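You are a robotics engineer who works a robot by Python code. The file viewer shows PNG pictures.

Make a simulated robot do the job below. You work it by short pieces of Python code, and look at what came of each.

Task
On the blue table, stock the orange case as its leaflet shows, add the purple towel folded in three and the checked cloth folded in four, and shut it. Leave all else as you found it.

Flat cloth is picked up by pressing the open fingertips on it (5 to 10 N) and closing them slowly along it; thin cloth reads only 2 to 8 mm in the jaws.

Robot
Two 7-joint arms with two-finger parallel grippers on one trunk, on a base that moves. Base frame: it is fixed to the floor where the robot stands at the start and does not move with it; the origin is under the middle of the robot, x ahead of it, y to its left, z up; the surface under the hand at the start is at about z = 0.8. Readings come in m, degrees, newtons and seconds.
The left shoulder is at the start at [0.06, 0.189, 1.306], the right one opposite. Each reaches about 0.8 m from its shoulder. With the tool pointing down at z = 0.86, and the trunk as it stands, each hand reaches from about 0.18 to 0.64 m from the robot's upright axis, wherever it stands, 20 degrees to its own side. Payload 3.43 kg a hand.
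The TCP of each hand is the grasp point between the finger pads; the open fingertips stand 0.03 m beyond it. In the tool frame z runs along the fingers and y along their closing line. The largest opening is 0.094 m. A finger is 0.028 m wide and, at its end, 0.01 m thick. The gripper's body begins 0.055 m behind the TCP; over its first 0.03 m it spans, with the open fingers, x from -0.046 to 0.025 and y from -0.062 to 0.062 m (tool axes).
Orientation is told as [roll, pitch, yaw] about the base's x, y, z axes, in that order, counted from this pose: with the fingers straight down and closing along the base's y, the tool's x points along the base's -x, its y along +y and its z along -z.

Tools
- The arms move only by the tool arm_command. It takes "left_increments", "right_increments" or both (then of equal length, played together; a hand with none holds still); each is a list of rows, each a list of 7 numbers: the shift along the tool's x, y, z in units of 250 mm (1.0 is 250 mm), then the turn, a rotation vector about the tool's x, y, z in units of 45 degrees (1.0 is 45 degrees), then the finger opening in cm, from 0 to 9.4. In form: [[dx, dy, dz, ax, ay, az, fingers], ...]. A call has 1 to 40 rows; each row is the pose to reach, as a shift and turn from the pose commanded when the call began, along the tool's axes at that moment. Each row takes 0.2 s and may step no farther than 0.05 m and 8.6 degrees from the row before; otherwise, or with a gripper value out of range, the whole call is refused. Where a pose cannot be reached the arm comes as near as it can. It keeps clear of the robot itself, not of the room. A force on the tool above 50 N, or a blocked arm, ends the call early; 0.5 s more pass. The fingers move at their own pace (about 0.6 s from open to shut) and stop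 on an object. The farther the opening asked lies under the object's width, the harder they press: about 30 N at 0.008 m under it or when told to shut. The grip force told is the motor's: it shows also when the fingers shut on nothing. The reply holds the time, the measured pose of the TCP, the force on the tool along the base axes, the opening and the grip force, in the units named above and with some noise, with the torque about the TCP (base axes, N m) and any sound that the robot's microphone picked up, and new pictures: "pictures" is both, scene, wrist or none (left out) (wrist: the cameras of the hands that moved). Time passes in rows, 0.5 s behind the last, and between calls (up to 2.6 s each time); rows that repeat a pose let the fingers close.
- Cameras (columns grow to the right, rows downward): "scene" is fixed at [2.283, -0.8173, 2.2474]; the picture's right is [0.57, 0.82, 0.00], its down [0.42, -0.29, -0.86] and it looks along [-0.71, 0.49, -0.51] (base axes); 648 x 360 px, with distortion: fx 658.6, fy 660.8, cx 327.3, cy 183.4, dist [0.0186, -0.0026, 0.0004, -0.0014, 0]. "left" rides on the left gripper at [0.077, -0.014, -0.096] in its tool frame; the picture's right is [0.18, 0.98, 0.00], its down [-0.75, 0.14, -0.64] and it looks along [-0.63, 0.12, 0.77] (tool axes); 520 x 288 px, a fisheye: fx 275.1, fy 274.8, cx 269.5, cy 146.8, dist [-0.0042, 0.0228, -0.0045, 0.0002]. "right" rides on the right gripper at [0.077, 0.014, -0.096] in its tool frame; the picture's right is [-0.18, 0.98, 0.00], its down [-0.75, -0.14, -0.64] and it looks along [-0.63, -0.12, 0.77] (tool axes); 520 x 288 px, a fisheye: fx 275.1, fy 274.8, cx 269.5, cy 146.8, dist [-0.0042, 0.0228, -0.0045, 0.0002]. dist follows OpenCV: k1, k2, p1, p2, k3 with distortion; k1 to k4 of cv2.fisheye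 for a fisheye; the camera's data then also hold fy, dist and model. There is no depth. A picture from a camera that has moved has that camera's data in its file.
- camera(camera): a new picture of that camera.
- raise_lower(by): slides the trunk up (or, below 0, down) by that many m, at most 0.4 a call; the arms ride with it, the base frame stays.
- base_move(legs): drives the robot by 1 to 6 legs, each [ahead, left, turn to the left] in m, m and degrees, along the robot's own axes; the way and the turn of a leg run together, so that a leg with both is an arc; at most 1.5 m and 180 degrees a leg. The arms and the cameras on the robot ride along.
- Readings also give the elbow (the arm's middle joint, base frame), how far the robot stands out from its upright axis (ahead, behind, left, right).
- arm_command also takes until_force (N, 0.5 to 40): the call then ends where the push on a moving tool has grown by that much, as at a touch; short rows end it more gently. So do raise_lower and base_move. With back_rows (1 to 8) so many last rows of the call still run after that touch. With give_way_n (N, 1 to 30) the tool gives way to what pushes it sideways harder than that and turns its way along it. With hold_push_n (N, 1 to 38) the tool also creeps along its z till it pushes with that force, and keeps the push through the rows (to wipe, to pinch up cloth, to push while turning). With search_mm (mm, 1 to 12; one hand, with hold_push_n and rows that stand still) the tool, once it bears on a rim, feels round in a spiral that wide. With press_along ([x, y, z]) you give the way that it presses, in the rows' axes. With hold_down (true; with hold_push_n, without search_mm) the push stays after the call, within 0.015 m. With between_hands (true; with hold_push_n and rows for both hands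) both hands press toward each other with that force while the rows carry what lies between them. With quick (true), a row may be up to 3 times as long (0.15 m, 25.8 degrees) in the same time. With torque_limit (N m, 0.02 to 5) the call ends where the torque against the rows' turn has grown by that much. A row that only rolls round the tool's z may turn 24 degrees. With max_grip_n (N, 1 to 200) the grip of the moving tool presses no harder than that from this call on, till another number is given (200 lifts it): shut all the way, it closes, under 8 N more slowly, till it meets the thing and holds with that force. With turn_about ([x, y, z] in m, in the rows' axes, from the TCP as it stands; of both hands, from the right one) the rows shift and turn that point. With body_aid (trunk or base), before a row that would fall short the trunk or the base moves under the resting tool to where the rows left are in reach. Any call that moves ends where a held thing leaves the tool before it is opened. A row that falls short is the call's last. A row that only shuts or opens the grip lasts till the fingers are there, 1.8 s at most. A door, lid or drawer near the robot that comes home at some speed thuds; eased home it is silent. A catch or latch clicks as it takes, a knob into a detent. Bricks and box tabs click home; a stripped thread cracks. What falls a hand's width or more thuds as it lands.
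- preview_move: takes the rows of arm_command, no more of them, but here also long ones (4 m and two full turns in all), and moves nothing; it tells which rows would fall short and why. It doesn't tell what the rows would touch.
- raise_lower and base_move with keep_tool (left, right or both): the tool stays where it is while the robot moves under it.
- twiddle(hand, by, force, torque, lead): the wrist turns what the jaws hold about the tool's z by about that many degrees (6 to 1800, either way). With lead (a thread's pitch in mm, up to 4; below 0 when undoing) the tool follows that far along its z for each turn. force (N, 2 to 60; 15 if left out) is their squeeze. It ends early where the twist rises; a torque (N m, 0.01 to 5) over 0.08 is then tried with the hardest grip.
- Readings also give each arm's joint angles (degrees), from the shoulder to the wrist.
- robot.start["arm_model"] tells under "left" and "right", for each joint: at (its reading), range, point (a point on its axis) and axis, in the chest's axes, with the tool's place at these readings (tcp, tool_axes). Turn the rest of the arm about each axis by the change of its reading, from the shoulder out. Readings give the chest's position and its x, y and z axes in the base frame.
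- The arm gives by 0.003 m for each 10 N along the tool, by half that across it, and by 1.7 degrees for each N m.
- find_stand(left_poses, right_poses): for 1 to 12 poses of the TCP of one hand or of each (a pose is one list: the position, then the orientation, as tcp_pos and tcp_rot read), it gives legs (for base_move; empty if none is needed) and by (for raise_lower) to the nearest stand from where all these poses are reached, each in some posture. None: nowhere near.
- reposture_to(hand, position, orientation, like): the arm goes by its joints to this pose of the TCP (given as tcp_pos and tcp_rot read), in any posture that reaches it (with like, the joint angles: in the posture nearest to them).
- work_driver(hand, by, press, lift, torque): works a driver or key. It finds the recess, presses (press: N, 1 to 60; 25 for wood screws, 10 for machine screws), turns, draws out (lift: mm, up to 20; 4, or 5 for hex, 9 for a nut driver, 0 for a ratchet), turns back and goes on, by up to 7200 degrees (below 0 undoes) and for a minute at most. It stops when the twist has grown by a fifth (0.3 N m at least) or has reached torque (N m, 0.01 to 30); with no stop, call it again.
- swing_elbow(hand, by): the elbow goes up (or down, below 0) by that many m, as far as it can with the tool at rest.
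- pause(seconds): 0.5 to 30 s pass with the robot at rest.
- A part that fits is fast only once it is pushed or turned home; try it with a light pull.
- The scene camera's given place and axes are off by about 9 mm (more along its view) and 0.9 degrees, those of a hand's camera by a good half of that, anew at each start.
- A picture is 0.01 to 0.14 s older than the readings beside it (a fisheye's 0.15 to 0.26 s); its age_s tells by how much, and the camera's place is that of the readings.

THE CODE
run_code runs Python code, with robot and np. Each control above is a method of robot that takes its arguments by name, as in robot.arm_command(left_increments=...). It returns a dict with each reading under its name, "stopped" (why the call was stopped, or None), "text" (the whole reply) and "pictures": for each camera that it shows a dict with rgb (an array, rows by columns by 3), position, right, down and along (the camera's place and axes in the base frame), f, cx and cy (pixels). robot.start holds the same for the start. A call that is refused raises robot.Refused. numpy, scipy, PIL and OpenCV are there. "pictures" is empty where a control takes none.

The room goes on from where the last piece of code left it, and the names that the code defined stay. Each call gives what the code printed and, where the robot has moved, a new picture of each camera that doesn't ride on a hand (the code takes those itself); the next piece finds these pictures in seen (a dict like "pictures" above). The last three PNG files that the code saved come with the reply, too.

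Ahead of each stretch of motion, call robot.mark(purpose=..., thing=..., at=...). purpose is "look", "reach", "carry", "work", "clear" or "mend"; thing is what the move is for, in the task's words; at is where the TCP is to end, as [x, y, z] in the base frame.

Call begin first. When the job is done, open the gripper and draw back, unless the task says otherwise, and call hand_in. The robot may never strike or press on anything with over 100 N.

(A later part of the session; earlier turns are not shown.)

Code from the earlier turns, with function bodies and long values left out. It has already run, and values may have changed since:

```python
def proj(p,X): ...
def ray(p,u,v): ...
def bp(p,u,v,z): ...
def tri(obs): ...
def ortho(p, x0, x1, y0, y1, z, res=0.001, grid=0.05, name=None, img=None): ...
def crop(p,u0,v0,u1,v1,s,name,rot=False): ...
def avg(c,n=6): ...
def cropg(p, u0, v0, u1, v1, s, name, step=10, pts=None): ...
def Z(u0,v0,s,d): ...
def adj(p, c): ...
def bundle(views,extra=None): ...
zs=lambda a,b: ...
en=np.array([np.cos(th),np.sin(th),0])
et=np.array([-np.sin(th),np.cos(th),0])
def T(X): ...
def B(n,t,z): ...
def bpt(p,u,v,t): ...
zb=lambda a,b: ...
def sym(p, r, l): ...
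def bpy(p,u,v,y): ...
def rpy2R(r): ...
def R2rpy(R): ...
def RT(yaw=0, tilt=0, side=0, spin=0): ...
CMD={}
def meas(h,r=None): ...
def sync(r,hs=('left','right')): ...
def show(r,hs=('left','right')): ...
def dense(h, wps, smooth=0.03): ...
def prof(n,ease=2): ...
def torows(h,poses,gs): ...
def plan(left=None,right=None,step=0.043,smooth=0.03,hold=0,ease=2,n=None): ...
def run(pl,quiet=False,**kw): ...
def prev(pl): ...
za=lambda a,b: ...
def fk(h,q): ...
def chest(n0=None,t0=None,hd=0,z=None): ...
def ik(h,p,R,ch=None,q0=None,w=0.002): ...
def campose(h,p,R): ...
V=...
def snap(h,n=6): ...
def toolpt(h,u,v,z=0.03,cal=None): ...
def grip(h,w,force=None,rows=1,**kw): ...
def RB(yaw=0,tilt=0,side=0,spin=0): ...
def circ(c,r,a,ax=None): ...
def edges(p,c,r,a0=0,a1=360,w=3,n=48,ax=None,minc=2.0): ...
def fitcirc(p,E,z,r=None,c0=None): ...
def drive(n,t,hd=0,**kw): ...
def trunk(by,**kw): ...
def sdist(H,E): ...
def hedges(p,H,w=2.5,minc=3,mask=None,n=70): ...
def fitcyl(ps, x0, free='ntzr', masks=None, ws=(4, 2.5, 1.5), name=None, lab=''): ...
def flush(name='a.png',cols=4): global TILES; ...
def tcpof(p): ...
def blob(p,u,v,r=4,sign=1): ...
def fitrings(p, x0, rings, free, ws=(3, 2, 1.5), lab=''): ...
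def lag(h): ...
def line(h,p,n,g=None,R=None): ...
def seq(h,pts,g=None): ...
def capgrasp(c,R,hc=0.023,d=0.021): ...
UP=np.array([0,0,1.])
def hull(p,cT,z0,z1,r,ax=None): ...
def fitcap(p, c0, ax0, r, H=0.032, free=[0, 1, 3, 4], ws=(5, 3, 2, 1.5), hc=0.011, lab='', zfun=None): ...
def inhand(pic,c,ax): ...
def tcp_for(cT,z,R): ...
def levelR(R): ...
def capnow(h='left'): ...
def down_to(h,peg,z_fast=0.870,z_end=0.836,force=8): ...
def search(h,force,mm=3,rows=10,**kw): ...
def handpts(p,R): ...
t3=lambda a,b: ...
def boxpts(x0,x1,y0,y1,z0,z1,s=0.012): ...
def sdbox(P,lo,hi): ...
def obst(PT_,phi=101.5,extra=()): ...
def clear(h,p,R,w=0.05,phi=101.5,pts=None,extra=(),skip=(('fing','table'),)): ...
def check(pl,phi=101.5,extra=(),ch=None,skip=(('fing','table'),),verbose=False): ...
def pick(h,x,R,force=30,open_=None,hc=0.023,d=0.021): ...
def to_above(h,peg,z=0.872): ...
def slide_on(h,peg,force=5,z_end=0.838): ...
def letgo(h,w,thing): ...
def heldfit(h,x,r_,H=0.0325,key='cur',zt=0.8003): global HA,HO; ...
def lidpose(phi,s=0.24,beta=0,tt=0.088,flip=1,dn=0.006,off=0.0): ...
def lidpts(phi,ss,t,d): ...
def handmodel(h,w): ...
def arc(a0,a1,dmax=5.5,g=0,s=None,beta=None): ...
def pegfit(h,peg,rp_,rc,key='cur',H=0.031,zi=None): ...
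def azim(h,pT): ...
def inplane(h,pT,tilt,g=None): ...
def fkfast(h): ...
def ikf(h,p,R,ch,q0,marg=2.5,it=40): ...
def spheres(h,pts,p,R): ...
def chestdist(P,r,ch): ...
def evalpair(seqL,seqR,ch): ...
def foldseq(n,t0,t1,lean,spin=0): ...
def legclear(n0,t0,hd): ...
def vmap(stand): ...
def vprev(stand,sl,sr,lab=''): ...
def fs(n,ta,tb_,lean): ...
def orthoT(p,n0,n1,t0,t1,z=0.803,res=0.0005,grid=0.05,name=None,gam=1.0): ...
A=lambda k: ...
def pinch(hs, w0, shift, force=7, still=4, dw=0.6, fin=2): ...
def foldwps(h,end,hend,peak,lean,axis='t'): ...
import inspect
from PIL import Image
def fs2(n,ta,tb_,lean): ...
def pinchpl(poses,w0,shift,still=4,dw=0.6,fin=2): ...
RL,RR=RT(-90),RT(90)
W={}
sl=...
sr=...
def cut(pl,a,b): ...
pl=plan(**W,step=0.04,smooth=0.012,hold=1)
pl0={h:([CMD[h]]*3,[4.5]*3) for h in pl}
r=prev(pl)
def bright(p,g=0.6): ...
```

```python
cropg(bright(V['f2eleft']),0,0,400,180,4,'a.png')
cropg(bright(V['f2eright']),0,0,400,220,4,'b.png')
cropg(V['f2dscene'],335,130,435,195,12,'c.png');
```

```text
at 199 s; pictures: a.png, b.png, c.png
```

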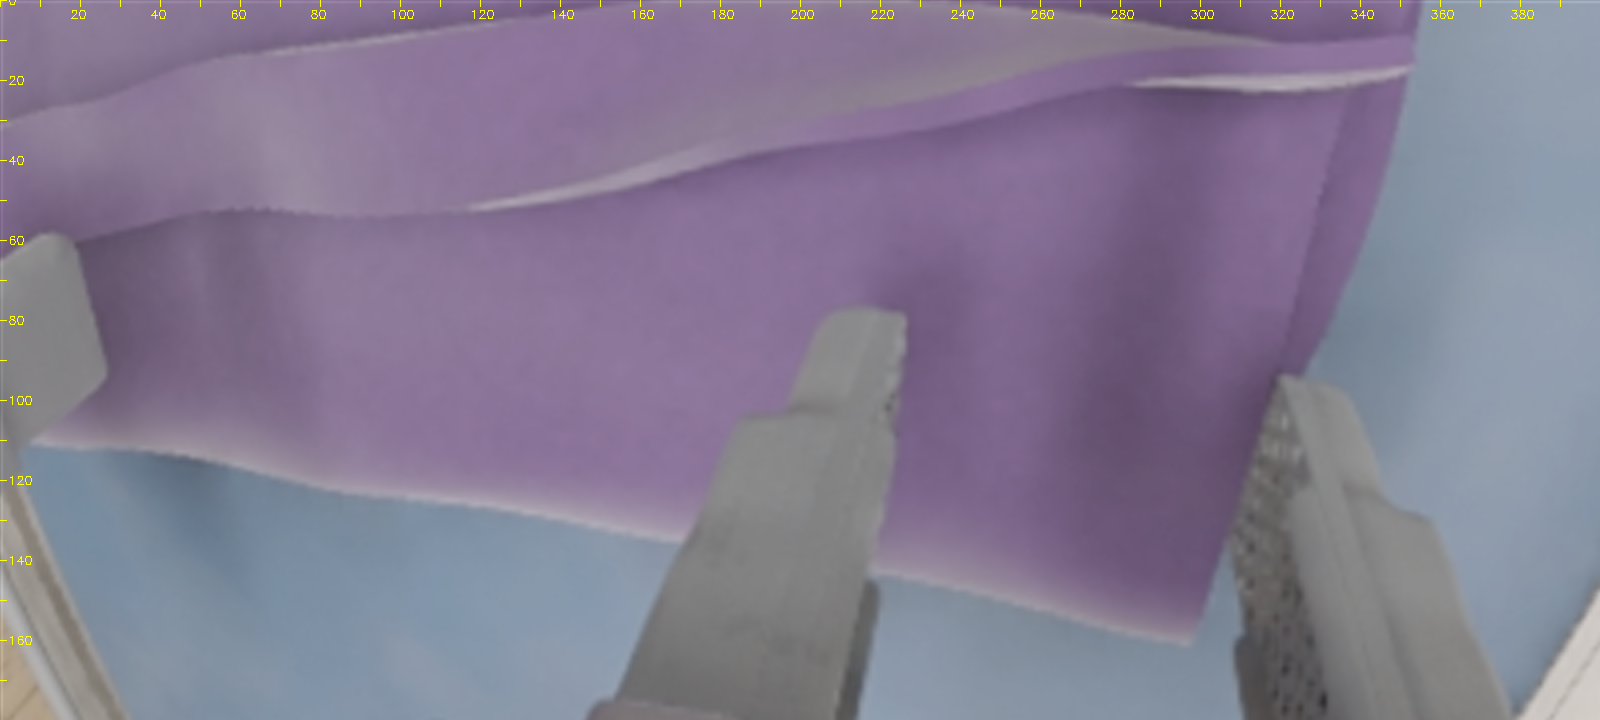

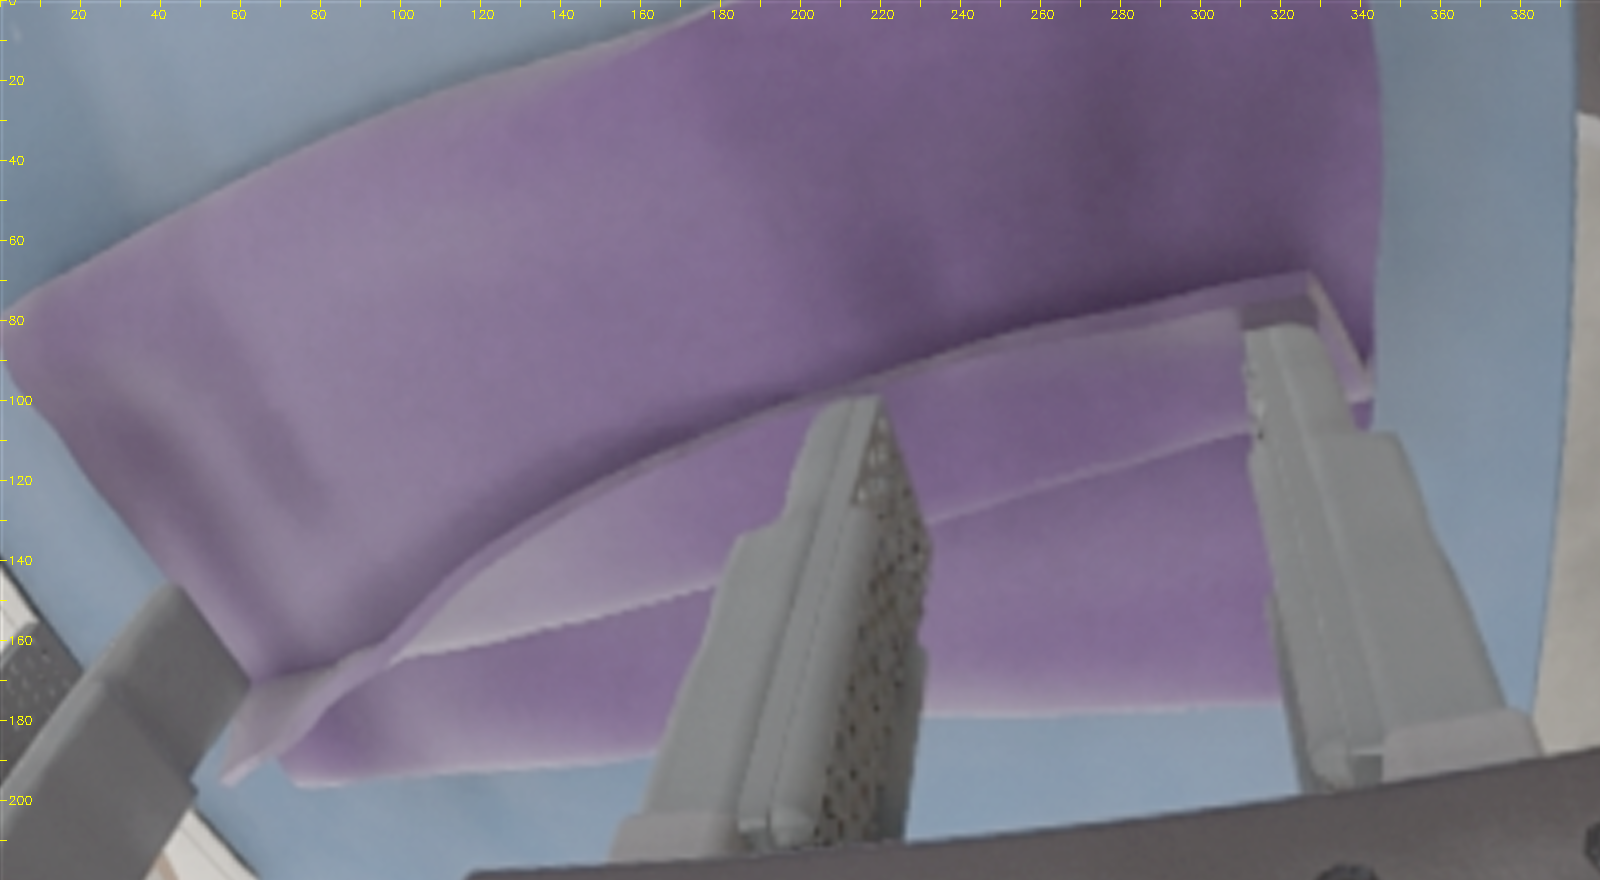

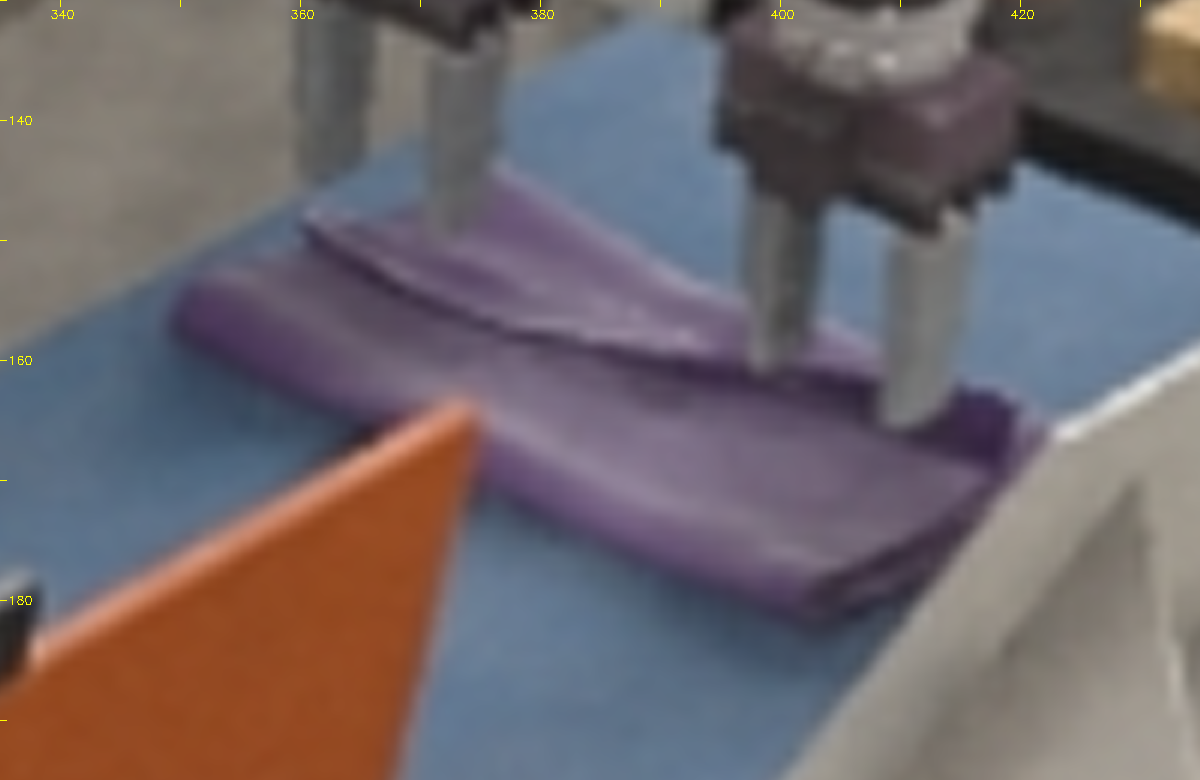

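```python
L_,R_,S_=A('f2eleft'),A('f2eright'),A('f2dscene')
def tt(name,obs):
    X,e=tri(obs);print(name,np.round(T(X),4),e)
tt('near hem corner',[(R_,327,69),(S_,360.3,148)])
tt('far hem corner',[(L_,353,13),(R_,56,195),(S_,419,163)])
tt('far hem corner',[(L_,353,13),(R_,56,195)])
tt('far crease',[(L_,336,22),(R_,63,170)])
tt('far fold2 corner',[(L_,298,158),(R_,1,86)])
# hem edge curve: intersect left-camera edge rays with the right-camera edge curve
eL=[(20,60),(60,52),(100,53),(140,48),(180,39),(220,31),(260,21),(300,16)]
eR=np.array([(327,69),(300,74),(260,82),(220,94),(180,108),(140,126),(110,149),(90,170),(56,195)],float)
def curve(pa,ea,pb,eb):
    d=np.concatenate([np.linspace(eb[i],eb[i+1],40) for i in range(len(eb)-1)])
    for u,v in ea:
        zs=np.arange(0.79,0.87,0.0005);X=np.array([bp(pa,u,v,z) for z in zs]);uv=proj(pb,X)
        D=np.linalg.norm(uv[:,None]-d[None],axis=2).min(1);i=D.argmin();print('  ',np.round(T(X[i]),3),round(D[i],1))
print('edge');curve(L_,eL,R_,eR)
print('crease');curve(L_,[(0,31),(30,24),(60,13),(100,8),(130,3)],R_,np.array([(343,100),(310,108),(233,130),(178,146),(100,164),(63,170)],float))
```

```text
near hem corner [0.3937 0.6972 0.8422] [array([-2.3,  3.8]), array([-0.6,  0.1])]
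far hem corner [0.6694 0.7621 0.8474] [array([ 0.2, -7.2]), array([-3. , -0.6]), array([-0.5,  0.1])]
far hem corner [0.6678 0.7612 0.8481] [array([-2.7, -6. ]), array([-3. , -0.8])]
far crease [0.6669 0.7502 0.8214] [array([-3.4, -7.1]), array([-4.1, -1.2])]
far fold2 corner [0.67   0.6405 0.8249] [array([-1.7, -4.4]), array([-3.6, -0.1])]
edge
   [0.441 0.701 0.835] 0.1
   [0.485 0.707 0.832] 0.3
   [0.527 0.712 0.842] 0.4
   [0.562 0.723 0.855] 0.1
   [0.587 0.732 0.861] 0.3
   [0.606 0.739 0.861] 0.1
   [0.624 0.746 0.858] 0.3
   [0.642 0.752 0.858] 0.2
crease
   [0.427 0.726 0.837] 0.4
   [0.465 0.731 0.839] 0.4
   [0.492 0.737 0.835] 0.4
   [0.525 0.74  0.835] 0.7
   [0.545 0.743 0.833] 0.7
at 199 s; pictures: none, as the robot has not moved
```

```python
W={'right':[(B(0.44,0.67,0.885),RR,7),(B(0.44,0.668,0.852),RR,7),(B(0.44,0.73,0.851),RR,7),(B(0.44,0.782,0.851),RR,7),(B(0.44,0.79,0.90),RR,6),(B(0.43,0.735,0.905),RR,5)],
   'left':[(B(0.625,0.67,0.888),RL,7),(B(0.625,0.668,0.858),RL,7),(B(0.625,0.73,0.856),RL,7),(B(0.625,0.785,0.852),RL,7),(B(0.625,0.793,0.90),RL,6),(B(0.635,0.735,0.905),RL,5)]}
pl=plan(**W,step=0.022,smooth=0.008,hold=1)
print([tuple(np.round(T(p)[1:],3)) for p,R in pl['right'][0]])
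r=prev(pl);print(r['text'][:300])
def look2(k,t0=0.55,t1=0.87,z=0.815,n0=0.33,n1=0.75):
    for c in ('scene','left','right'): V[k+c]=snap(c)
    Image.fromarray(np.vstack([bright(V[k+'left'],0.7)['rgb'],bright(V[k+'right'],0.7)['rgb']])).resize((910,1008),Image.BICUBIC).save('hands.png')
    Image.fromarray(np.hstack([orthoT(A(k+c),n0,n1,t0,t1,z=z,res=0.0007,gam=0.7 if c!='scene' else 1) for c in ('left','right','scene')])).save('o.png')
if 'every row' in r['text']:
    robot.mark(purpose='mend',thing='purple towel',at=list(W['right'][3][0]))
    run(pl);look2('f2f')
    cropg(V['f2fscene'],335,130,435,195,10,'c.png');
```

```text
[(np.float64(0.694), np.float64(0.893)), (np.float64(0.682), np.float64(0.889)), (np.float64(0.67), np.float64(0.878)), (np.float64(0.668), np.float64(0.858)), (np.float64(0.683), np.float64(0.852)), (np.float64(0.704), np.float64(0.851)), (np.float64(0.724), np.float64(0.851)), (np.float64(0.744), np.float64(0.851)), (np.float64(0.765), np.float64(0.851)), (np.float64(0.782), np.float64(0.855)), (np.float64(0.786), np.float64(0.875)), (np.float64(0.789), np.float64(0.895)), (np.float64(0.775), np.float64(0.901)), (np.float64(0.755), np.float64(0.903)), (np.float64(0.742), np.float64(0.904)), (np.float64(0.735), np.float64(0.905)), (np.float64(0.735), np.float64(0.905))]
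17 rows: every row is in reach
every row is in reach
t 203.1 stopped None base [-0.0391, 0.6672, -9.0] chest z 1.222
  left T [0.6344 0.7358 0.9025] rot [-0.3, 0.2, -78.4] F [-0.2, -0.3, 0.2] M [0.03, -0.03, -0.01] w 0.0502 gf 0.1 q [8.6, 42.9, 36.9, 72.7, -0.3, 27.8, -78.0]
  right T [0.4293 0.7358 0.903 ] rot [0.5, 0.1, 101.8] F [-0.4, 0.2, 0.5] M [-0.01, -0.06, 0.0] w 0.0515 gf 0.0 q [-58.2, 60.2, 2.8, 93.1, 0.5, 24.2, -52.7]
   ["left joints allow a turn about the tool's z of: [90.0, -250.0]", "right joints allow a turn about the tool's z of: [220.0, -120.0]"]
at 203 s; pictures: scene, hands.png, o.png, c.png
```

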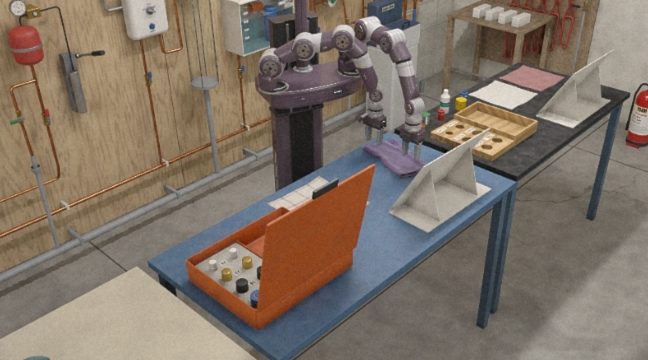

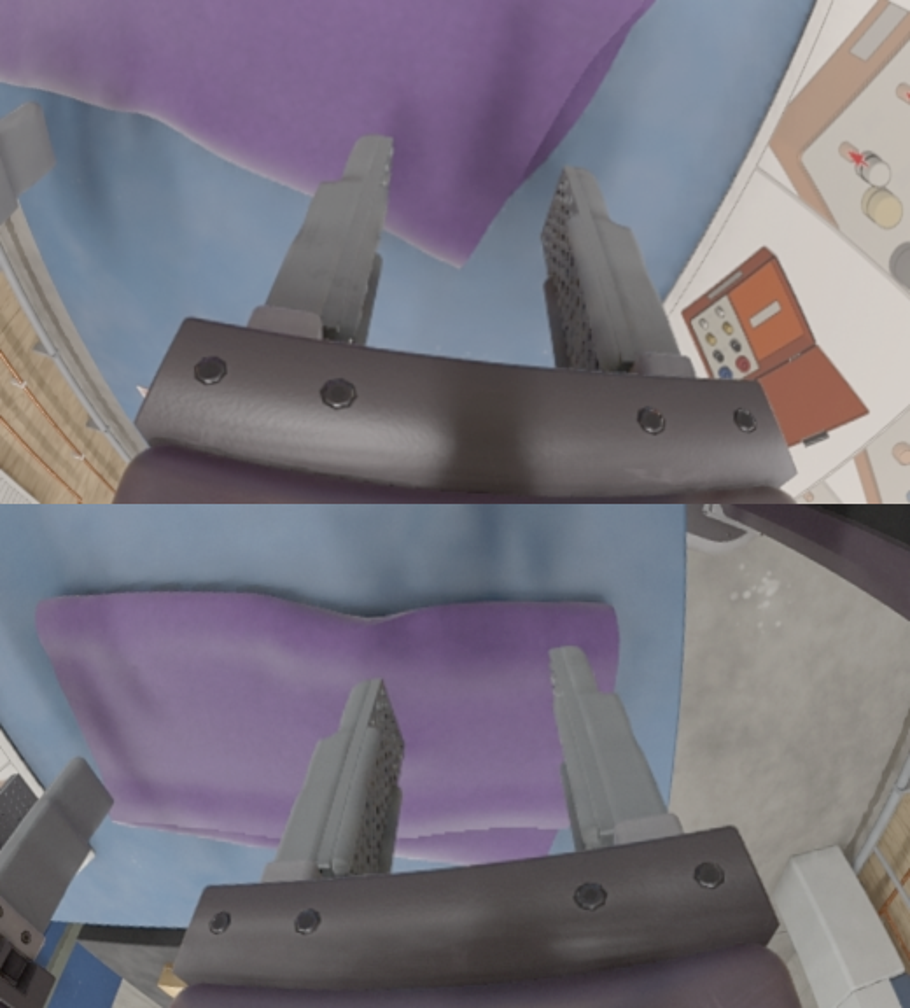

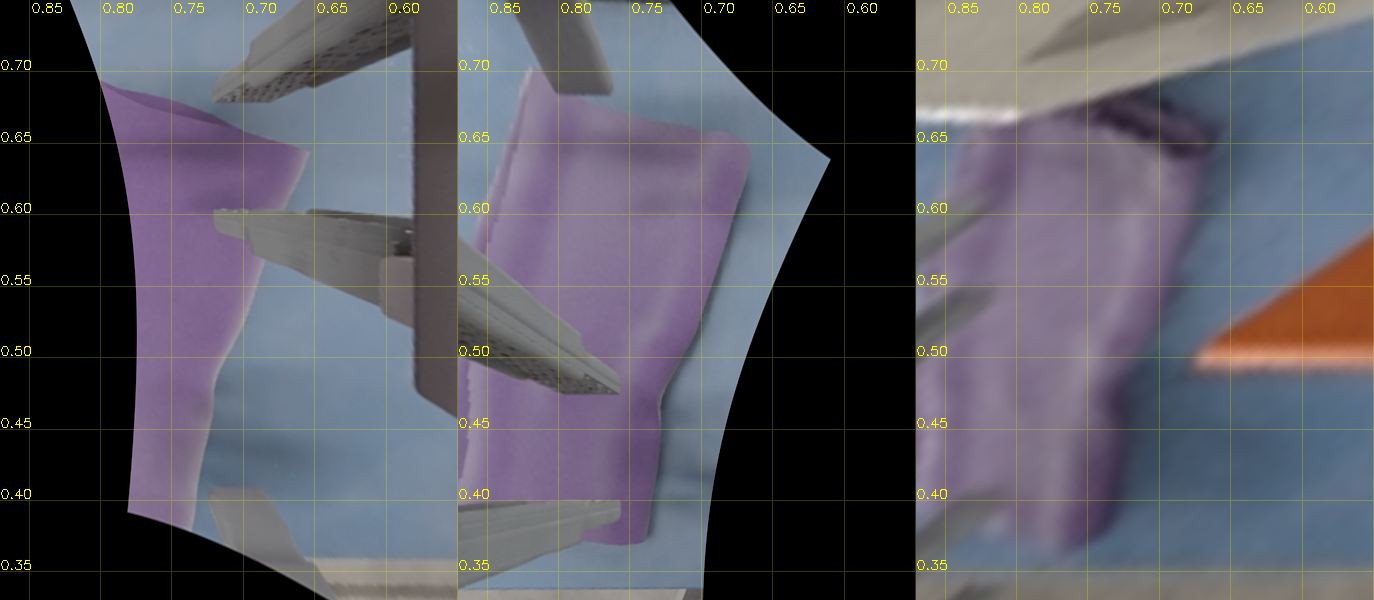

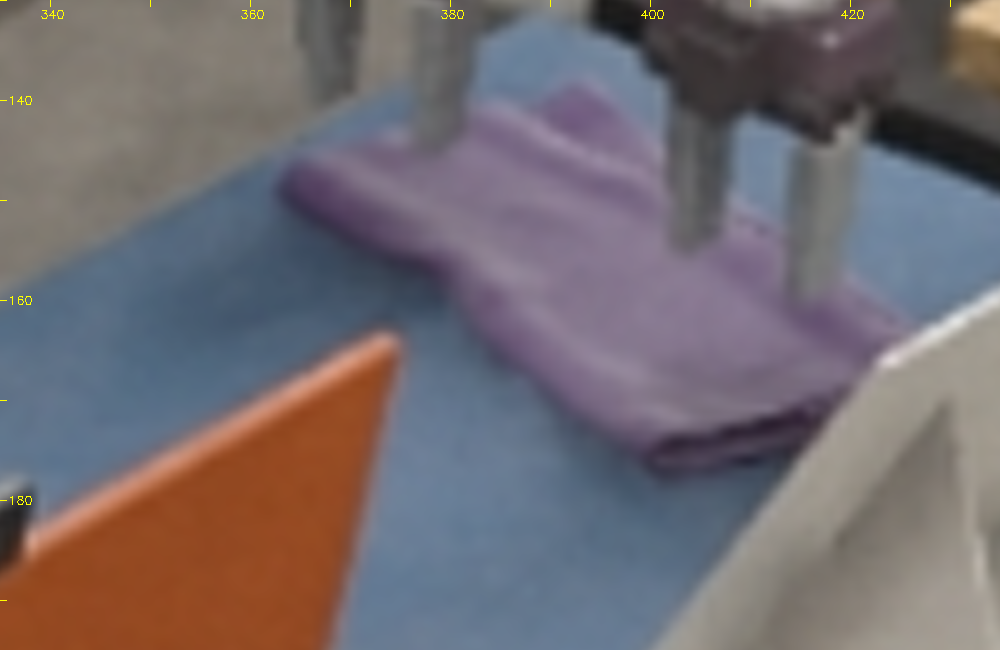

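```python
Image.fromarray(np.hstack([orthoT(A('f2f'+c),0.33,0.77,0.62,0.98,z=0.815,res=0.0007,gam=0.7 if c!='scene' else 1) for c in ('left','right','scene')])).save('o.png')
cropg(bright(V['f2fright']),0,20,400,240,4,'b.png');
```

```text
at 203 s; pictures: o.png, b.png
```

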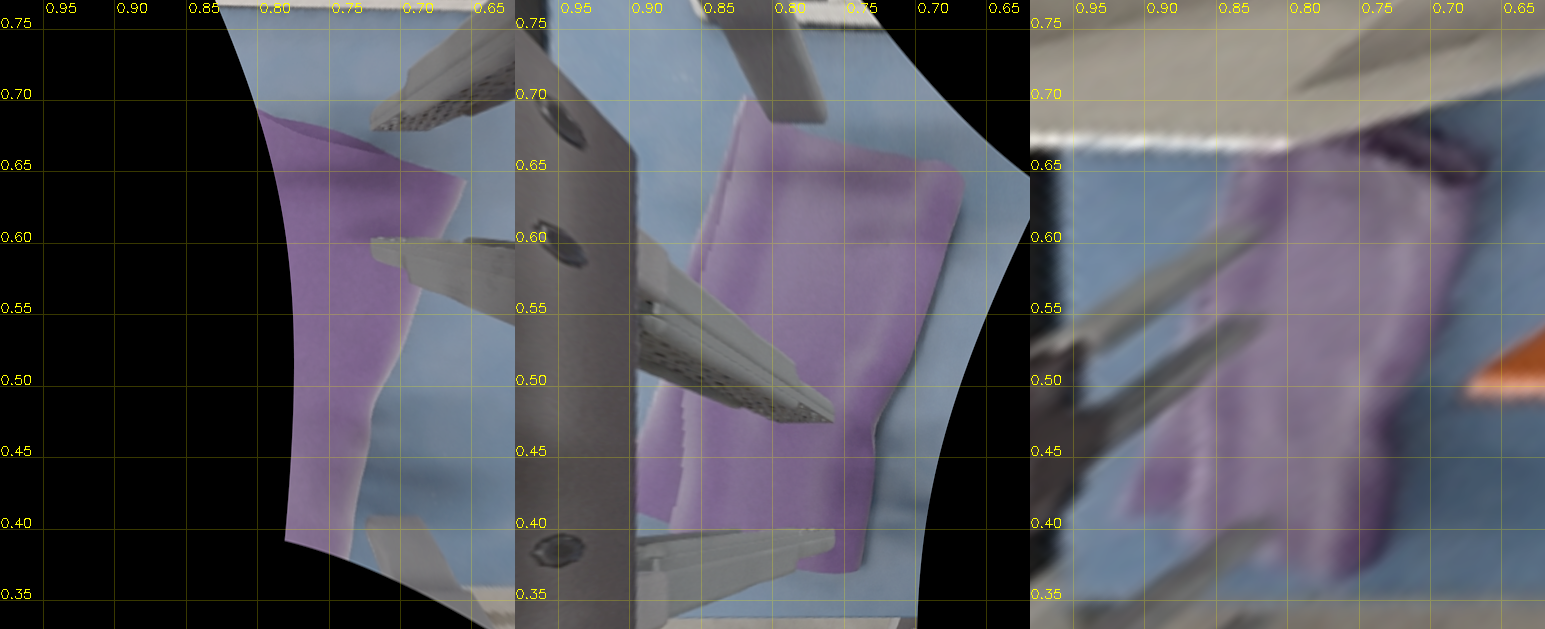

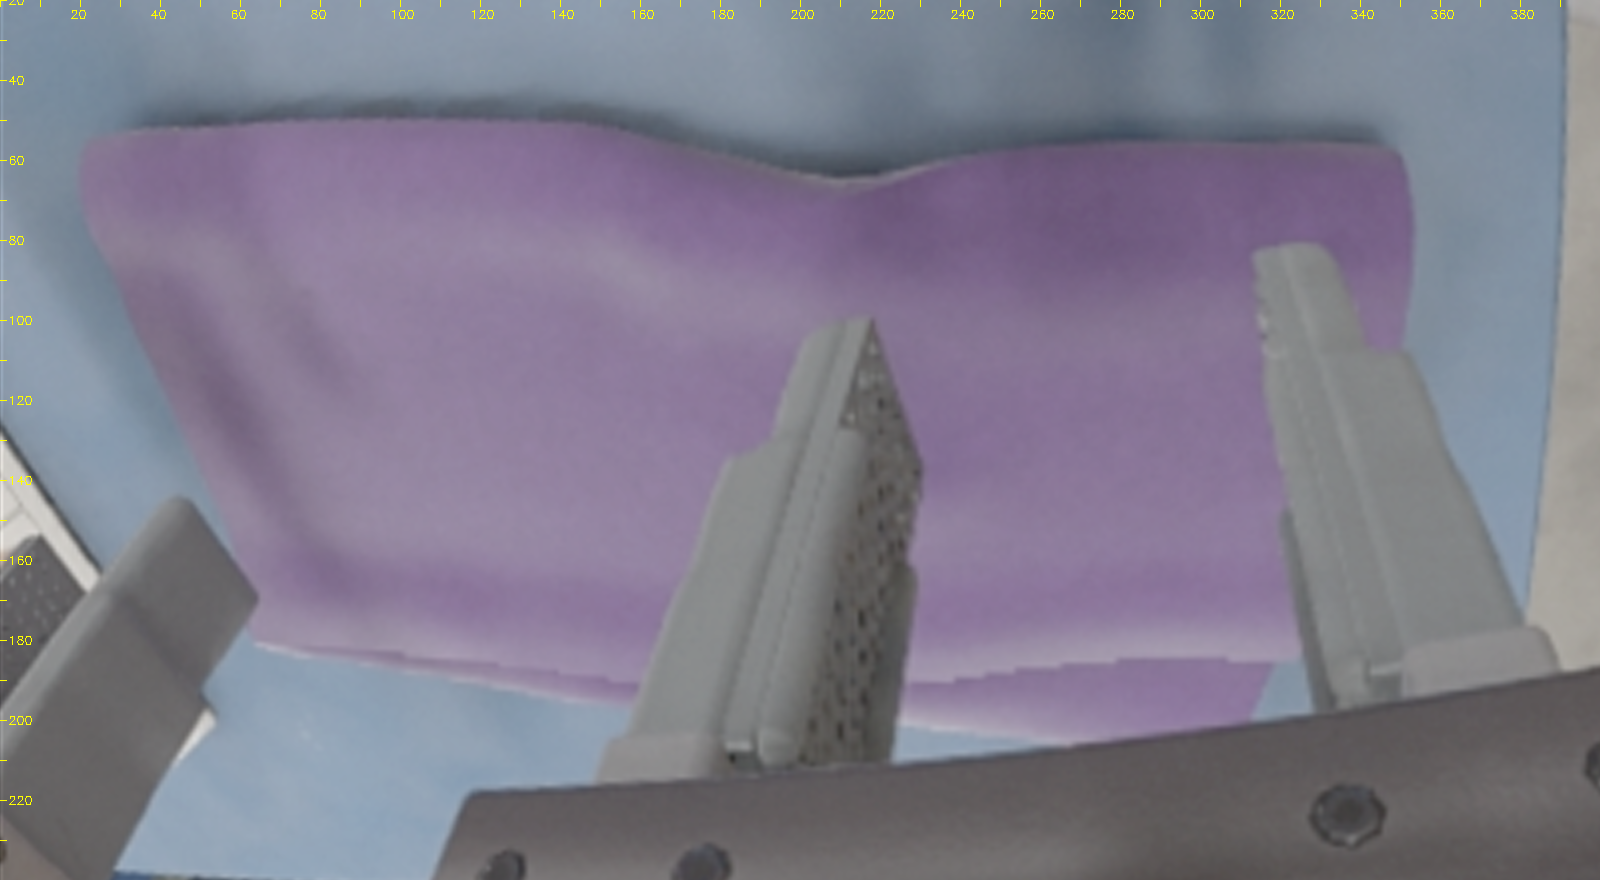

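```python
ax=np.array([np.cos(np.radians(-17)),np.sin(np.radians(-17))]);axw=ax[0]*en+ax[1]*et
pn=np.array([0.392,0.825])+0.045*ax;pf=np.array([0.674,0.742])-0.045*ax
print(pn,pf,np.linalg.norm(pf-pn))
RL2,RR2=RT(-107),RT(73)
def pair(c,sep,yaw,z,lean=(0,0)):
    a=np.radians(yaw);d=np.array([np.cos(a),np.sin(a)])*sep/2
    return (B(c[0]+d[0],c[1]+d[1],z),RT(yaw,lean[0],0,-90)),(B(c[0]-d[0],c[1]-d[1],z+0.003),RT(yaw,lean[1],0,90))
c0=(pn+pf)/2;s0=np.linalg.norm(pf-pn);s1=s0-0.042
here=(0.0965,0.6613,-20.64)
P=[pair(c0,s0,-17,0.9),pair(c0,s0,-17,0.84),pair(c0,s1,-17,0.84),pair(c0,s1,-17,0.92),pair((0.53,0.69),s1,-8,0.99),pair((0.5325,0.59),s1,0,1.01),pair((0.5325,0.59),s1,0,0.92),pair((0.5325,0.59),s1,0,0.85),pair((0.5325,0.59),s0,0,0.85),pair((0.5325,0.59),s0,0,0.97)]
vprev(here,[p[0] for p in P],[p[1] for p in P])
print(np.allclose(P[0][0][1],RL2),np.allclose(P[0][1][1],RR2))
```

```text
[0.435  0.8118] [0.631  0.7552] 0.2039679811116408
 (0.0965, 0.6613, -20.64) every row is in reach
True True
at 203 s; pictures: scene
```

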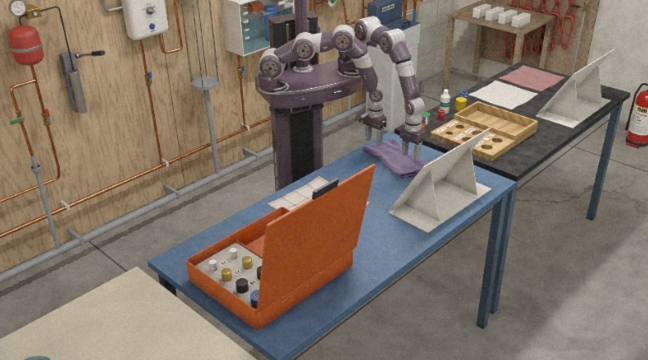

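```python
a,b=pair(c0,s0,-17,0.89);a2,b2=pair(c0,s0,-17,0.864)
W={'left':[(*a,5.5),(*a2,5.5)],'right':[(*b,5.5),(*b2,5.5)]}
pl=plan(**W,step=0.035,smooth=0.015,hold=1)
r=prev(pl);print(r['text'][:300])
if 'every row' in r['text']:
    robot.mark(purpose='reach',thing='purple towel',at=list(a2[0]))
    run(pl);look2('t1',0.62,0.98,0.815,0.33,0.77)
```

```text
7 rows: every row is in reach
every row is in reach
t 205.0 stopped None base [-0.0391, 0.6672, -9.0] chest z 1.222
  left T [0.6297 0.7547 0.8617] rot [-0.7, 0.0, -95.2] F [-0.3, -0.3, 0.5] M [0.03, -0.03, -0.01] w 0.053 gf 0.1 q [11.0, 48.7, 37.9, 69.8, -0.4, 24.2, -97.2]
  right T [0.4343 0.8142 0.8652] rot [0.5, 0.0, 84.8] F [-0.1, 0.1, 0.1] M [-0.01, -0.02, 0.0] w 0.0543 gf 0.1 q [-65.0, 74.1, -1.1, 73.8, 0.8, 33.3, -29.2]
   ["left joints allow a turn about the tool's z of: [70.0, -270.0]", "right joints allow a turn about the tool's z of: [200.0, -140.0]"]
at 205 s; pictures: scene, hands.png, o.png
```

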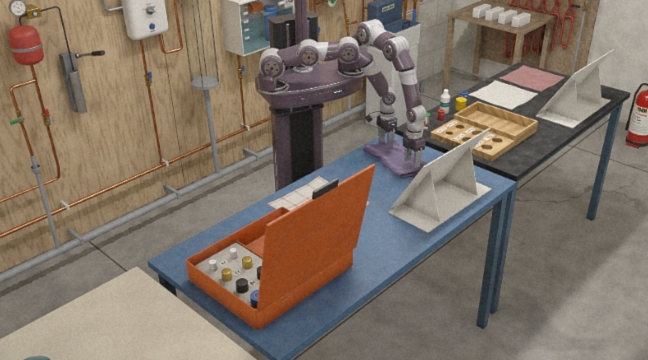

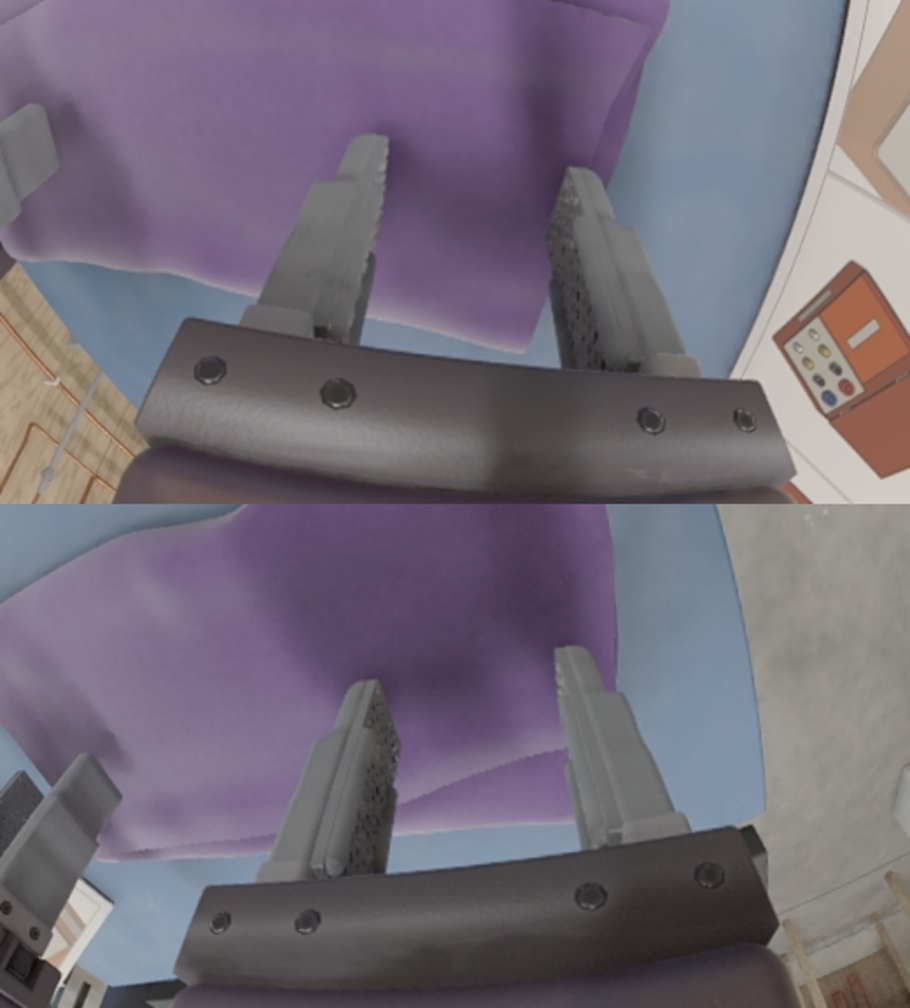

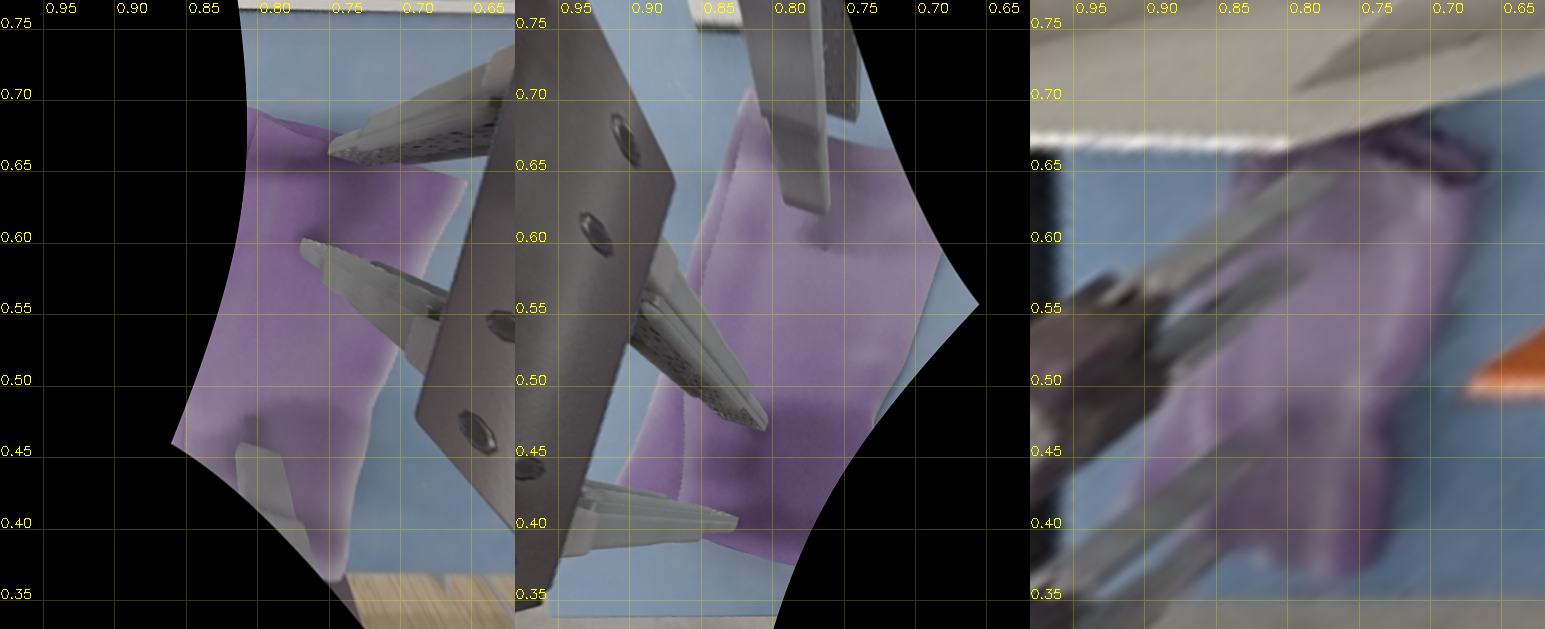

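```python
a,b=pair(c0-0.003*ax,s0,-17,0.846)
run(plan(left=[(*a,5.5)],right=[(*b,5.5)],step=0.02),quiet=True)
robot.mark(purpose='work',thing='purple towel',at=list(a[0]-0.022*axw))
r=pinch(['left','right'],5.5,{'left':-0.021*axw,'right':0.021*axw},still=4,dw=0.6)
look2('t2',0.62,0.98,0.815,0.33,0.77)
```

```text
t 208.8 stopped None base [-0.0391, 0.6672, -9.0] chest z 1.2223
  left T [0.6078 0.7613 0.8431] rot [-0.2, 0.1, -95.2] F [1.3, 1.0, 8.1] M [0.03, -0.05, -0.02] w 0.0112 gf 30.5 q [11.4, 46.6, 45.1, 68.7, -0.5, 19.6, -97.5]
  right T [0.4511 0.8094 0.8464] rot [0.4, 0.1, 84.8] F [-2.8, 0.9, 7.9] M [0.0, 0.03, 0.01] w 0.0133 gf 30.2 q [-63.2, 80.1, -4.2, 69.3, 0.5, 34.8, -30.7]
   ["left joints allow a turn about the tool's z of: [70.0, -270.0]", "right joints allow a turn about the tool's z of: [200.0, -140.0]"]
at 209 s; pictures: scene, hands.png, o.png
```

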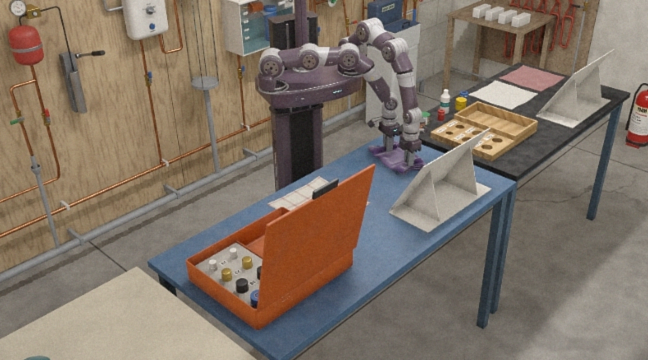

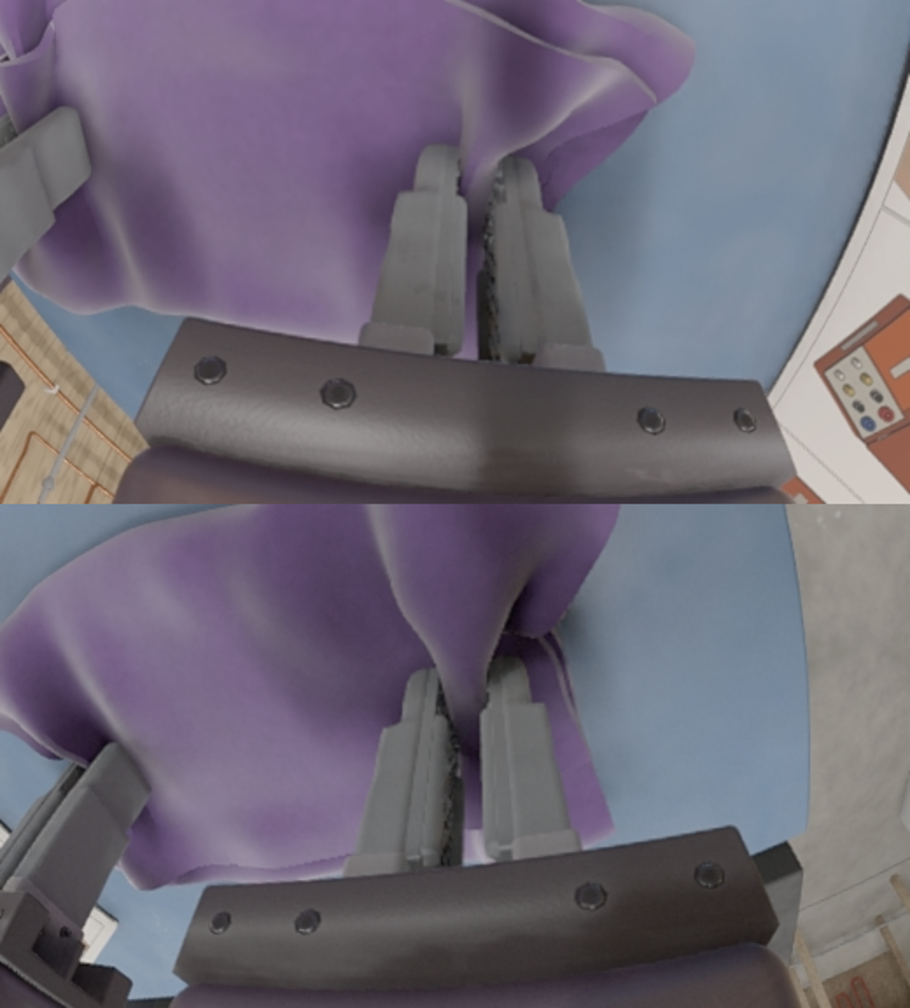

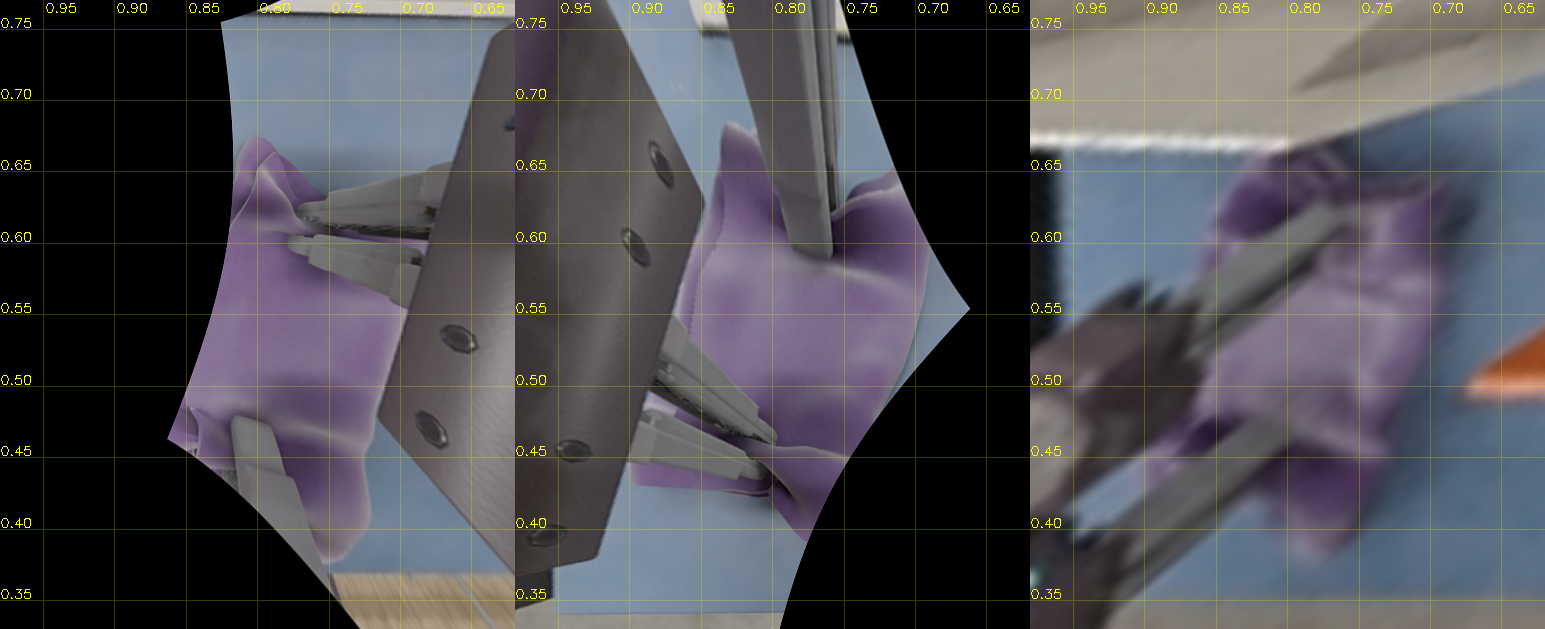

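```python
pl_,pr_=T(CMD['left'][0]),T(CMD['right'][0]);c1=(pl_[:2]+pr_[:2])/2;s1=np.linalg.norm(pl_[:2]-pr_[:2]);print(c1,s1)
a,b=pair(c1,s1,-17,0.875);a2,b2=pair(c1+[0,-0.015],s1,-15,0.93)
pl=plan(left=[(*a,0),(*a2,0)],right=[(*b,0),(*b2,0)],step=0.025,hold=1)
r=prev(pl);print(r['text'][:300])
if 'every row' in r['text']:
    robot.mark(purpose='carry',thing='purple towel',at=list(B(0.785,-0.02,0.85)))
    run(pl);look2('t3',0.62,0.98,0.88,0.33,0.77)
    cropg(V['t3scene'],335,110,445,195,10,'c.png');
```

```text
[0.5295 0.7854] 0.16383485587627555
7 rows: every row is in reach
every row is in reach
t 210.3 stopped None base [-0.0391, 0.6672, -9.0] chest z 1.2223
  left T [0.608  0.7494 0.9276] rot [-0.4, -0.2, -93.5] F [-0.3, -0.3, -0.2] M [0.05, 0.05, -0.08] w 0.0104 gf 27.9 q [9.8, 32.5, 43.5, 77.8, 0.2, 26.5, -94.8]
  right T [0.4505 0.7912 0.931 ] rot [0.0, -0.1, 86.4] F [0.1, 0.3, 0.1] M [-0.04, -0.06, -0.04] w 0.013 gf 29.7 q [-61.9, 64.5, -2.9, 82.4, 0.1, 35.8, -33.3]
   ["left joints allow a turn about the tool's z of: [70.0, -260.0]", "right joints allow a turn about the tool's z of: [200.0, -140.0]"]
at 211 s; pictures: scene, hands.png, o.png, c.png
```

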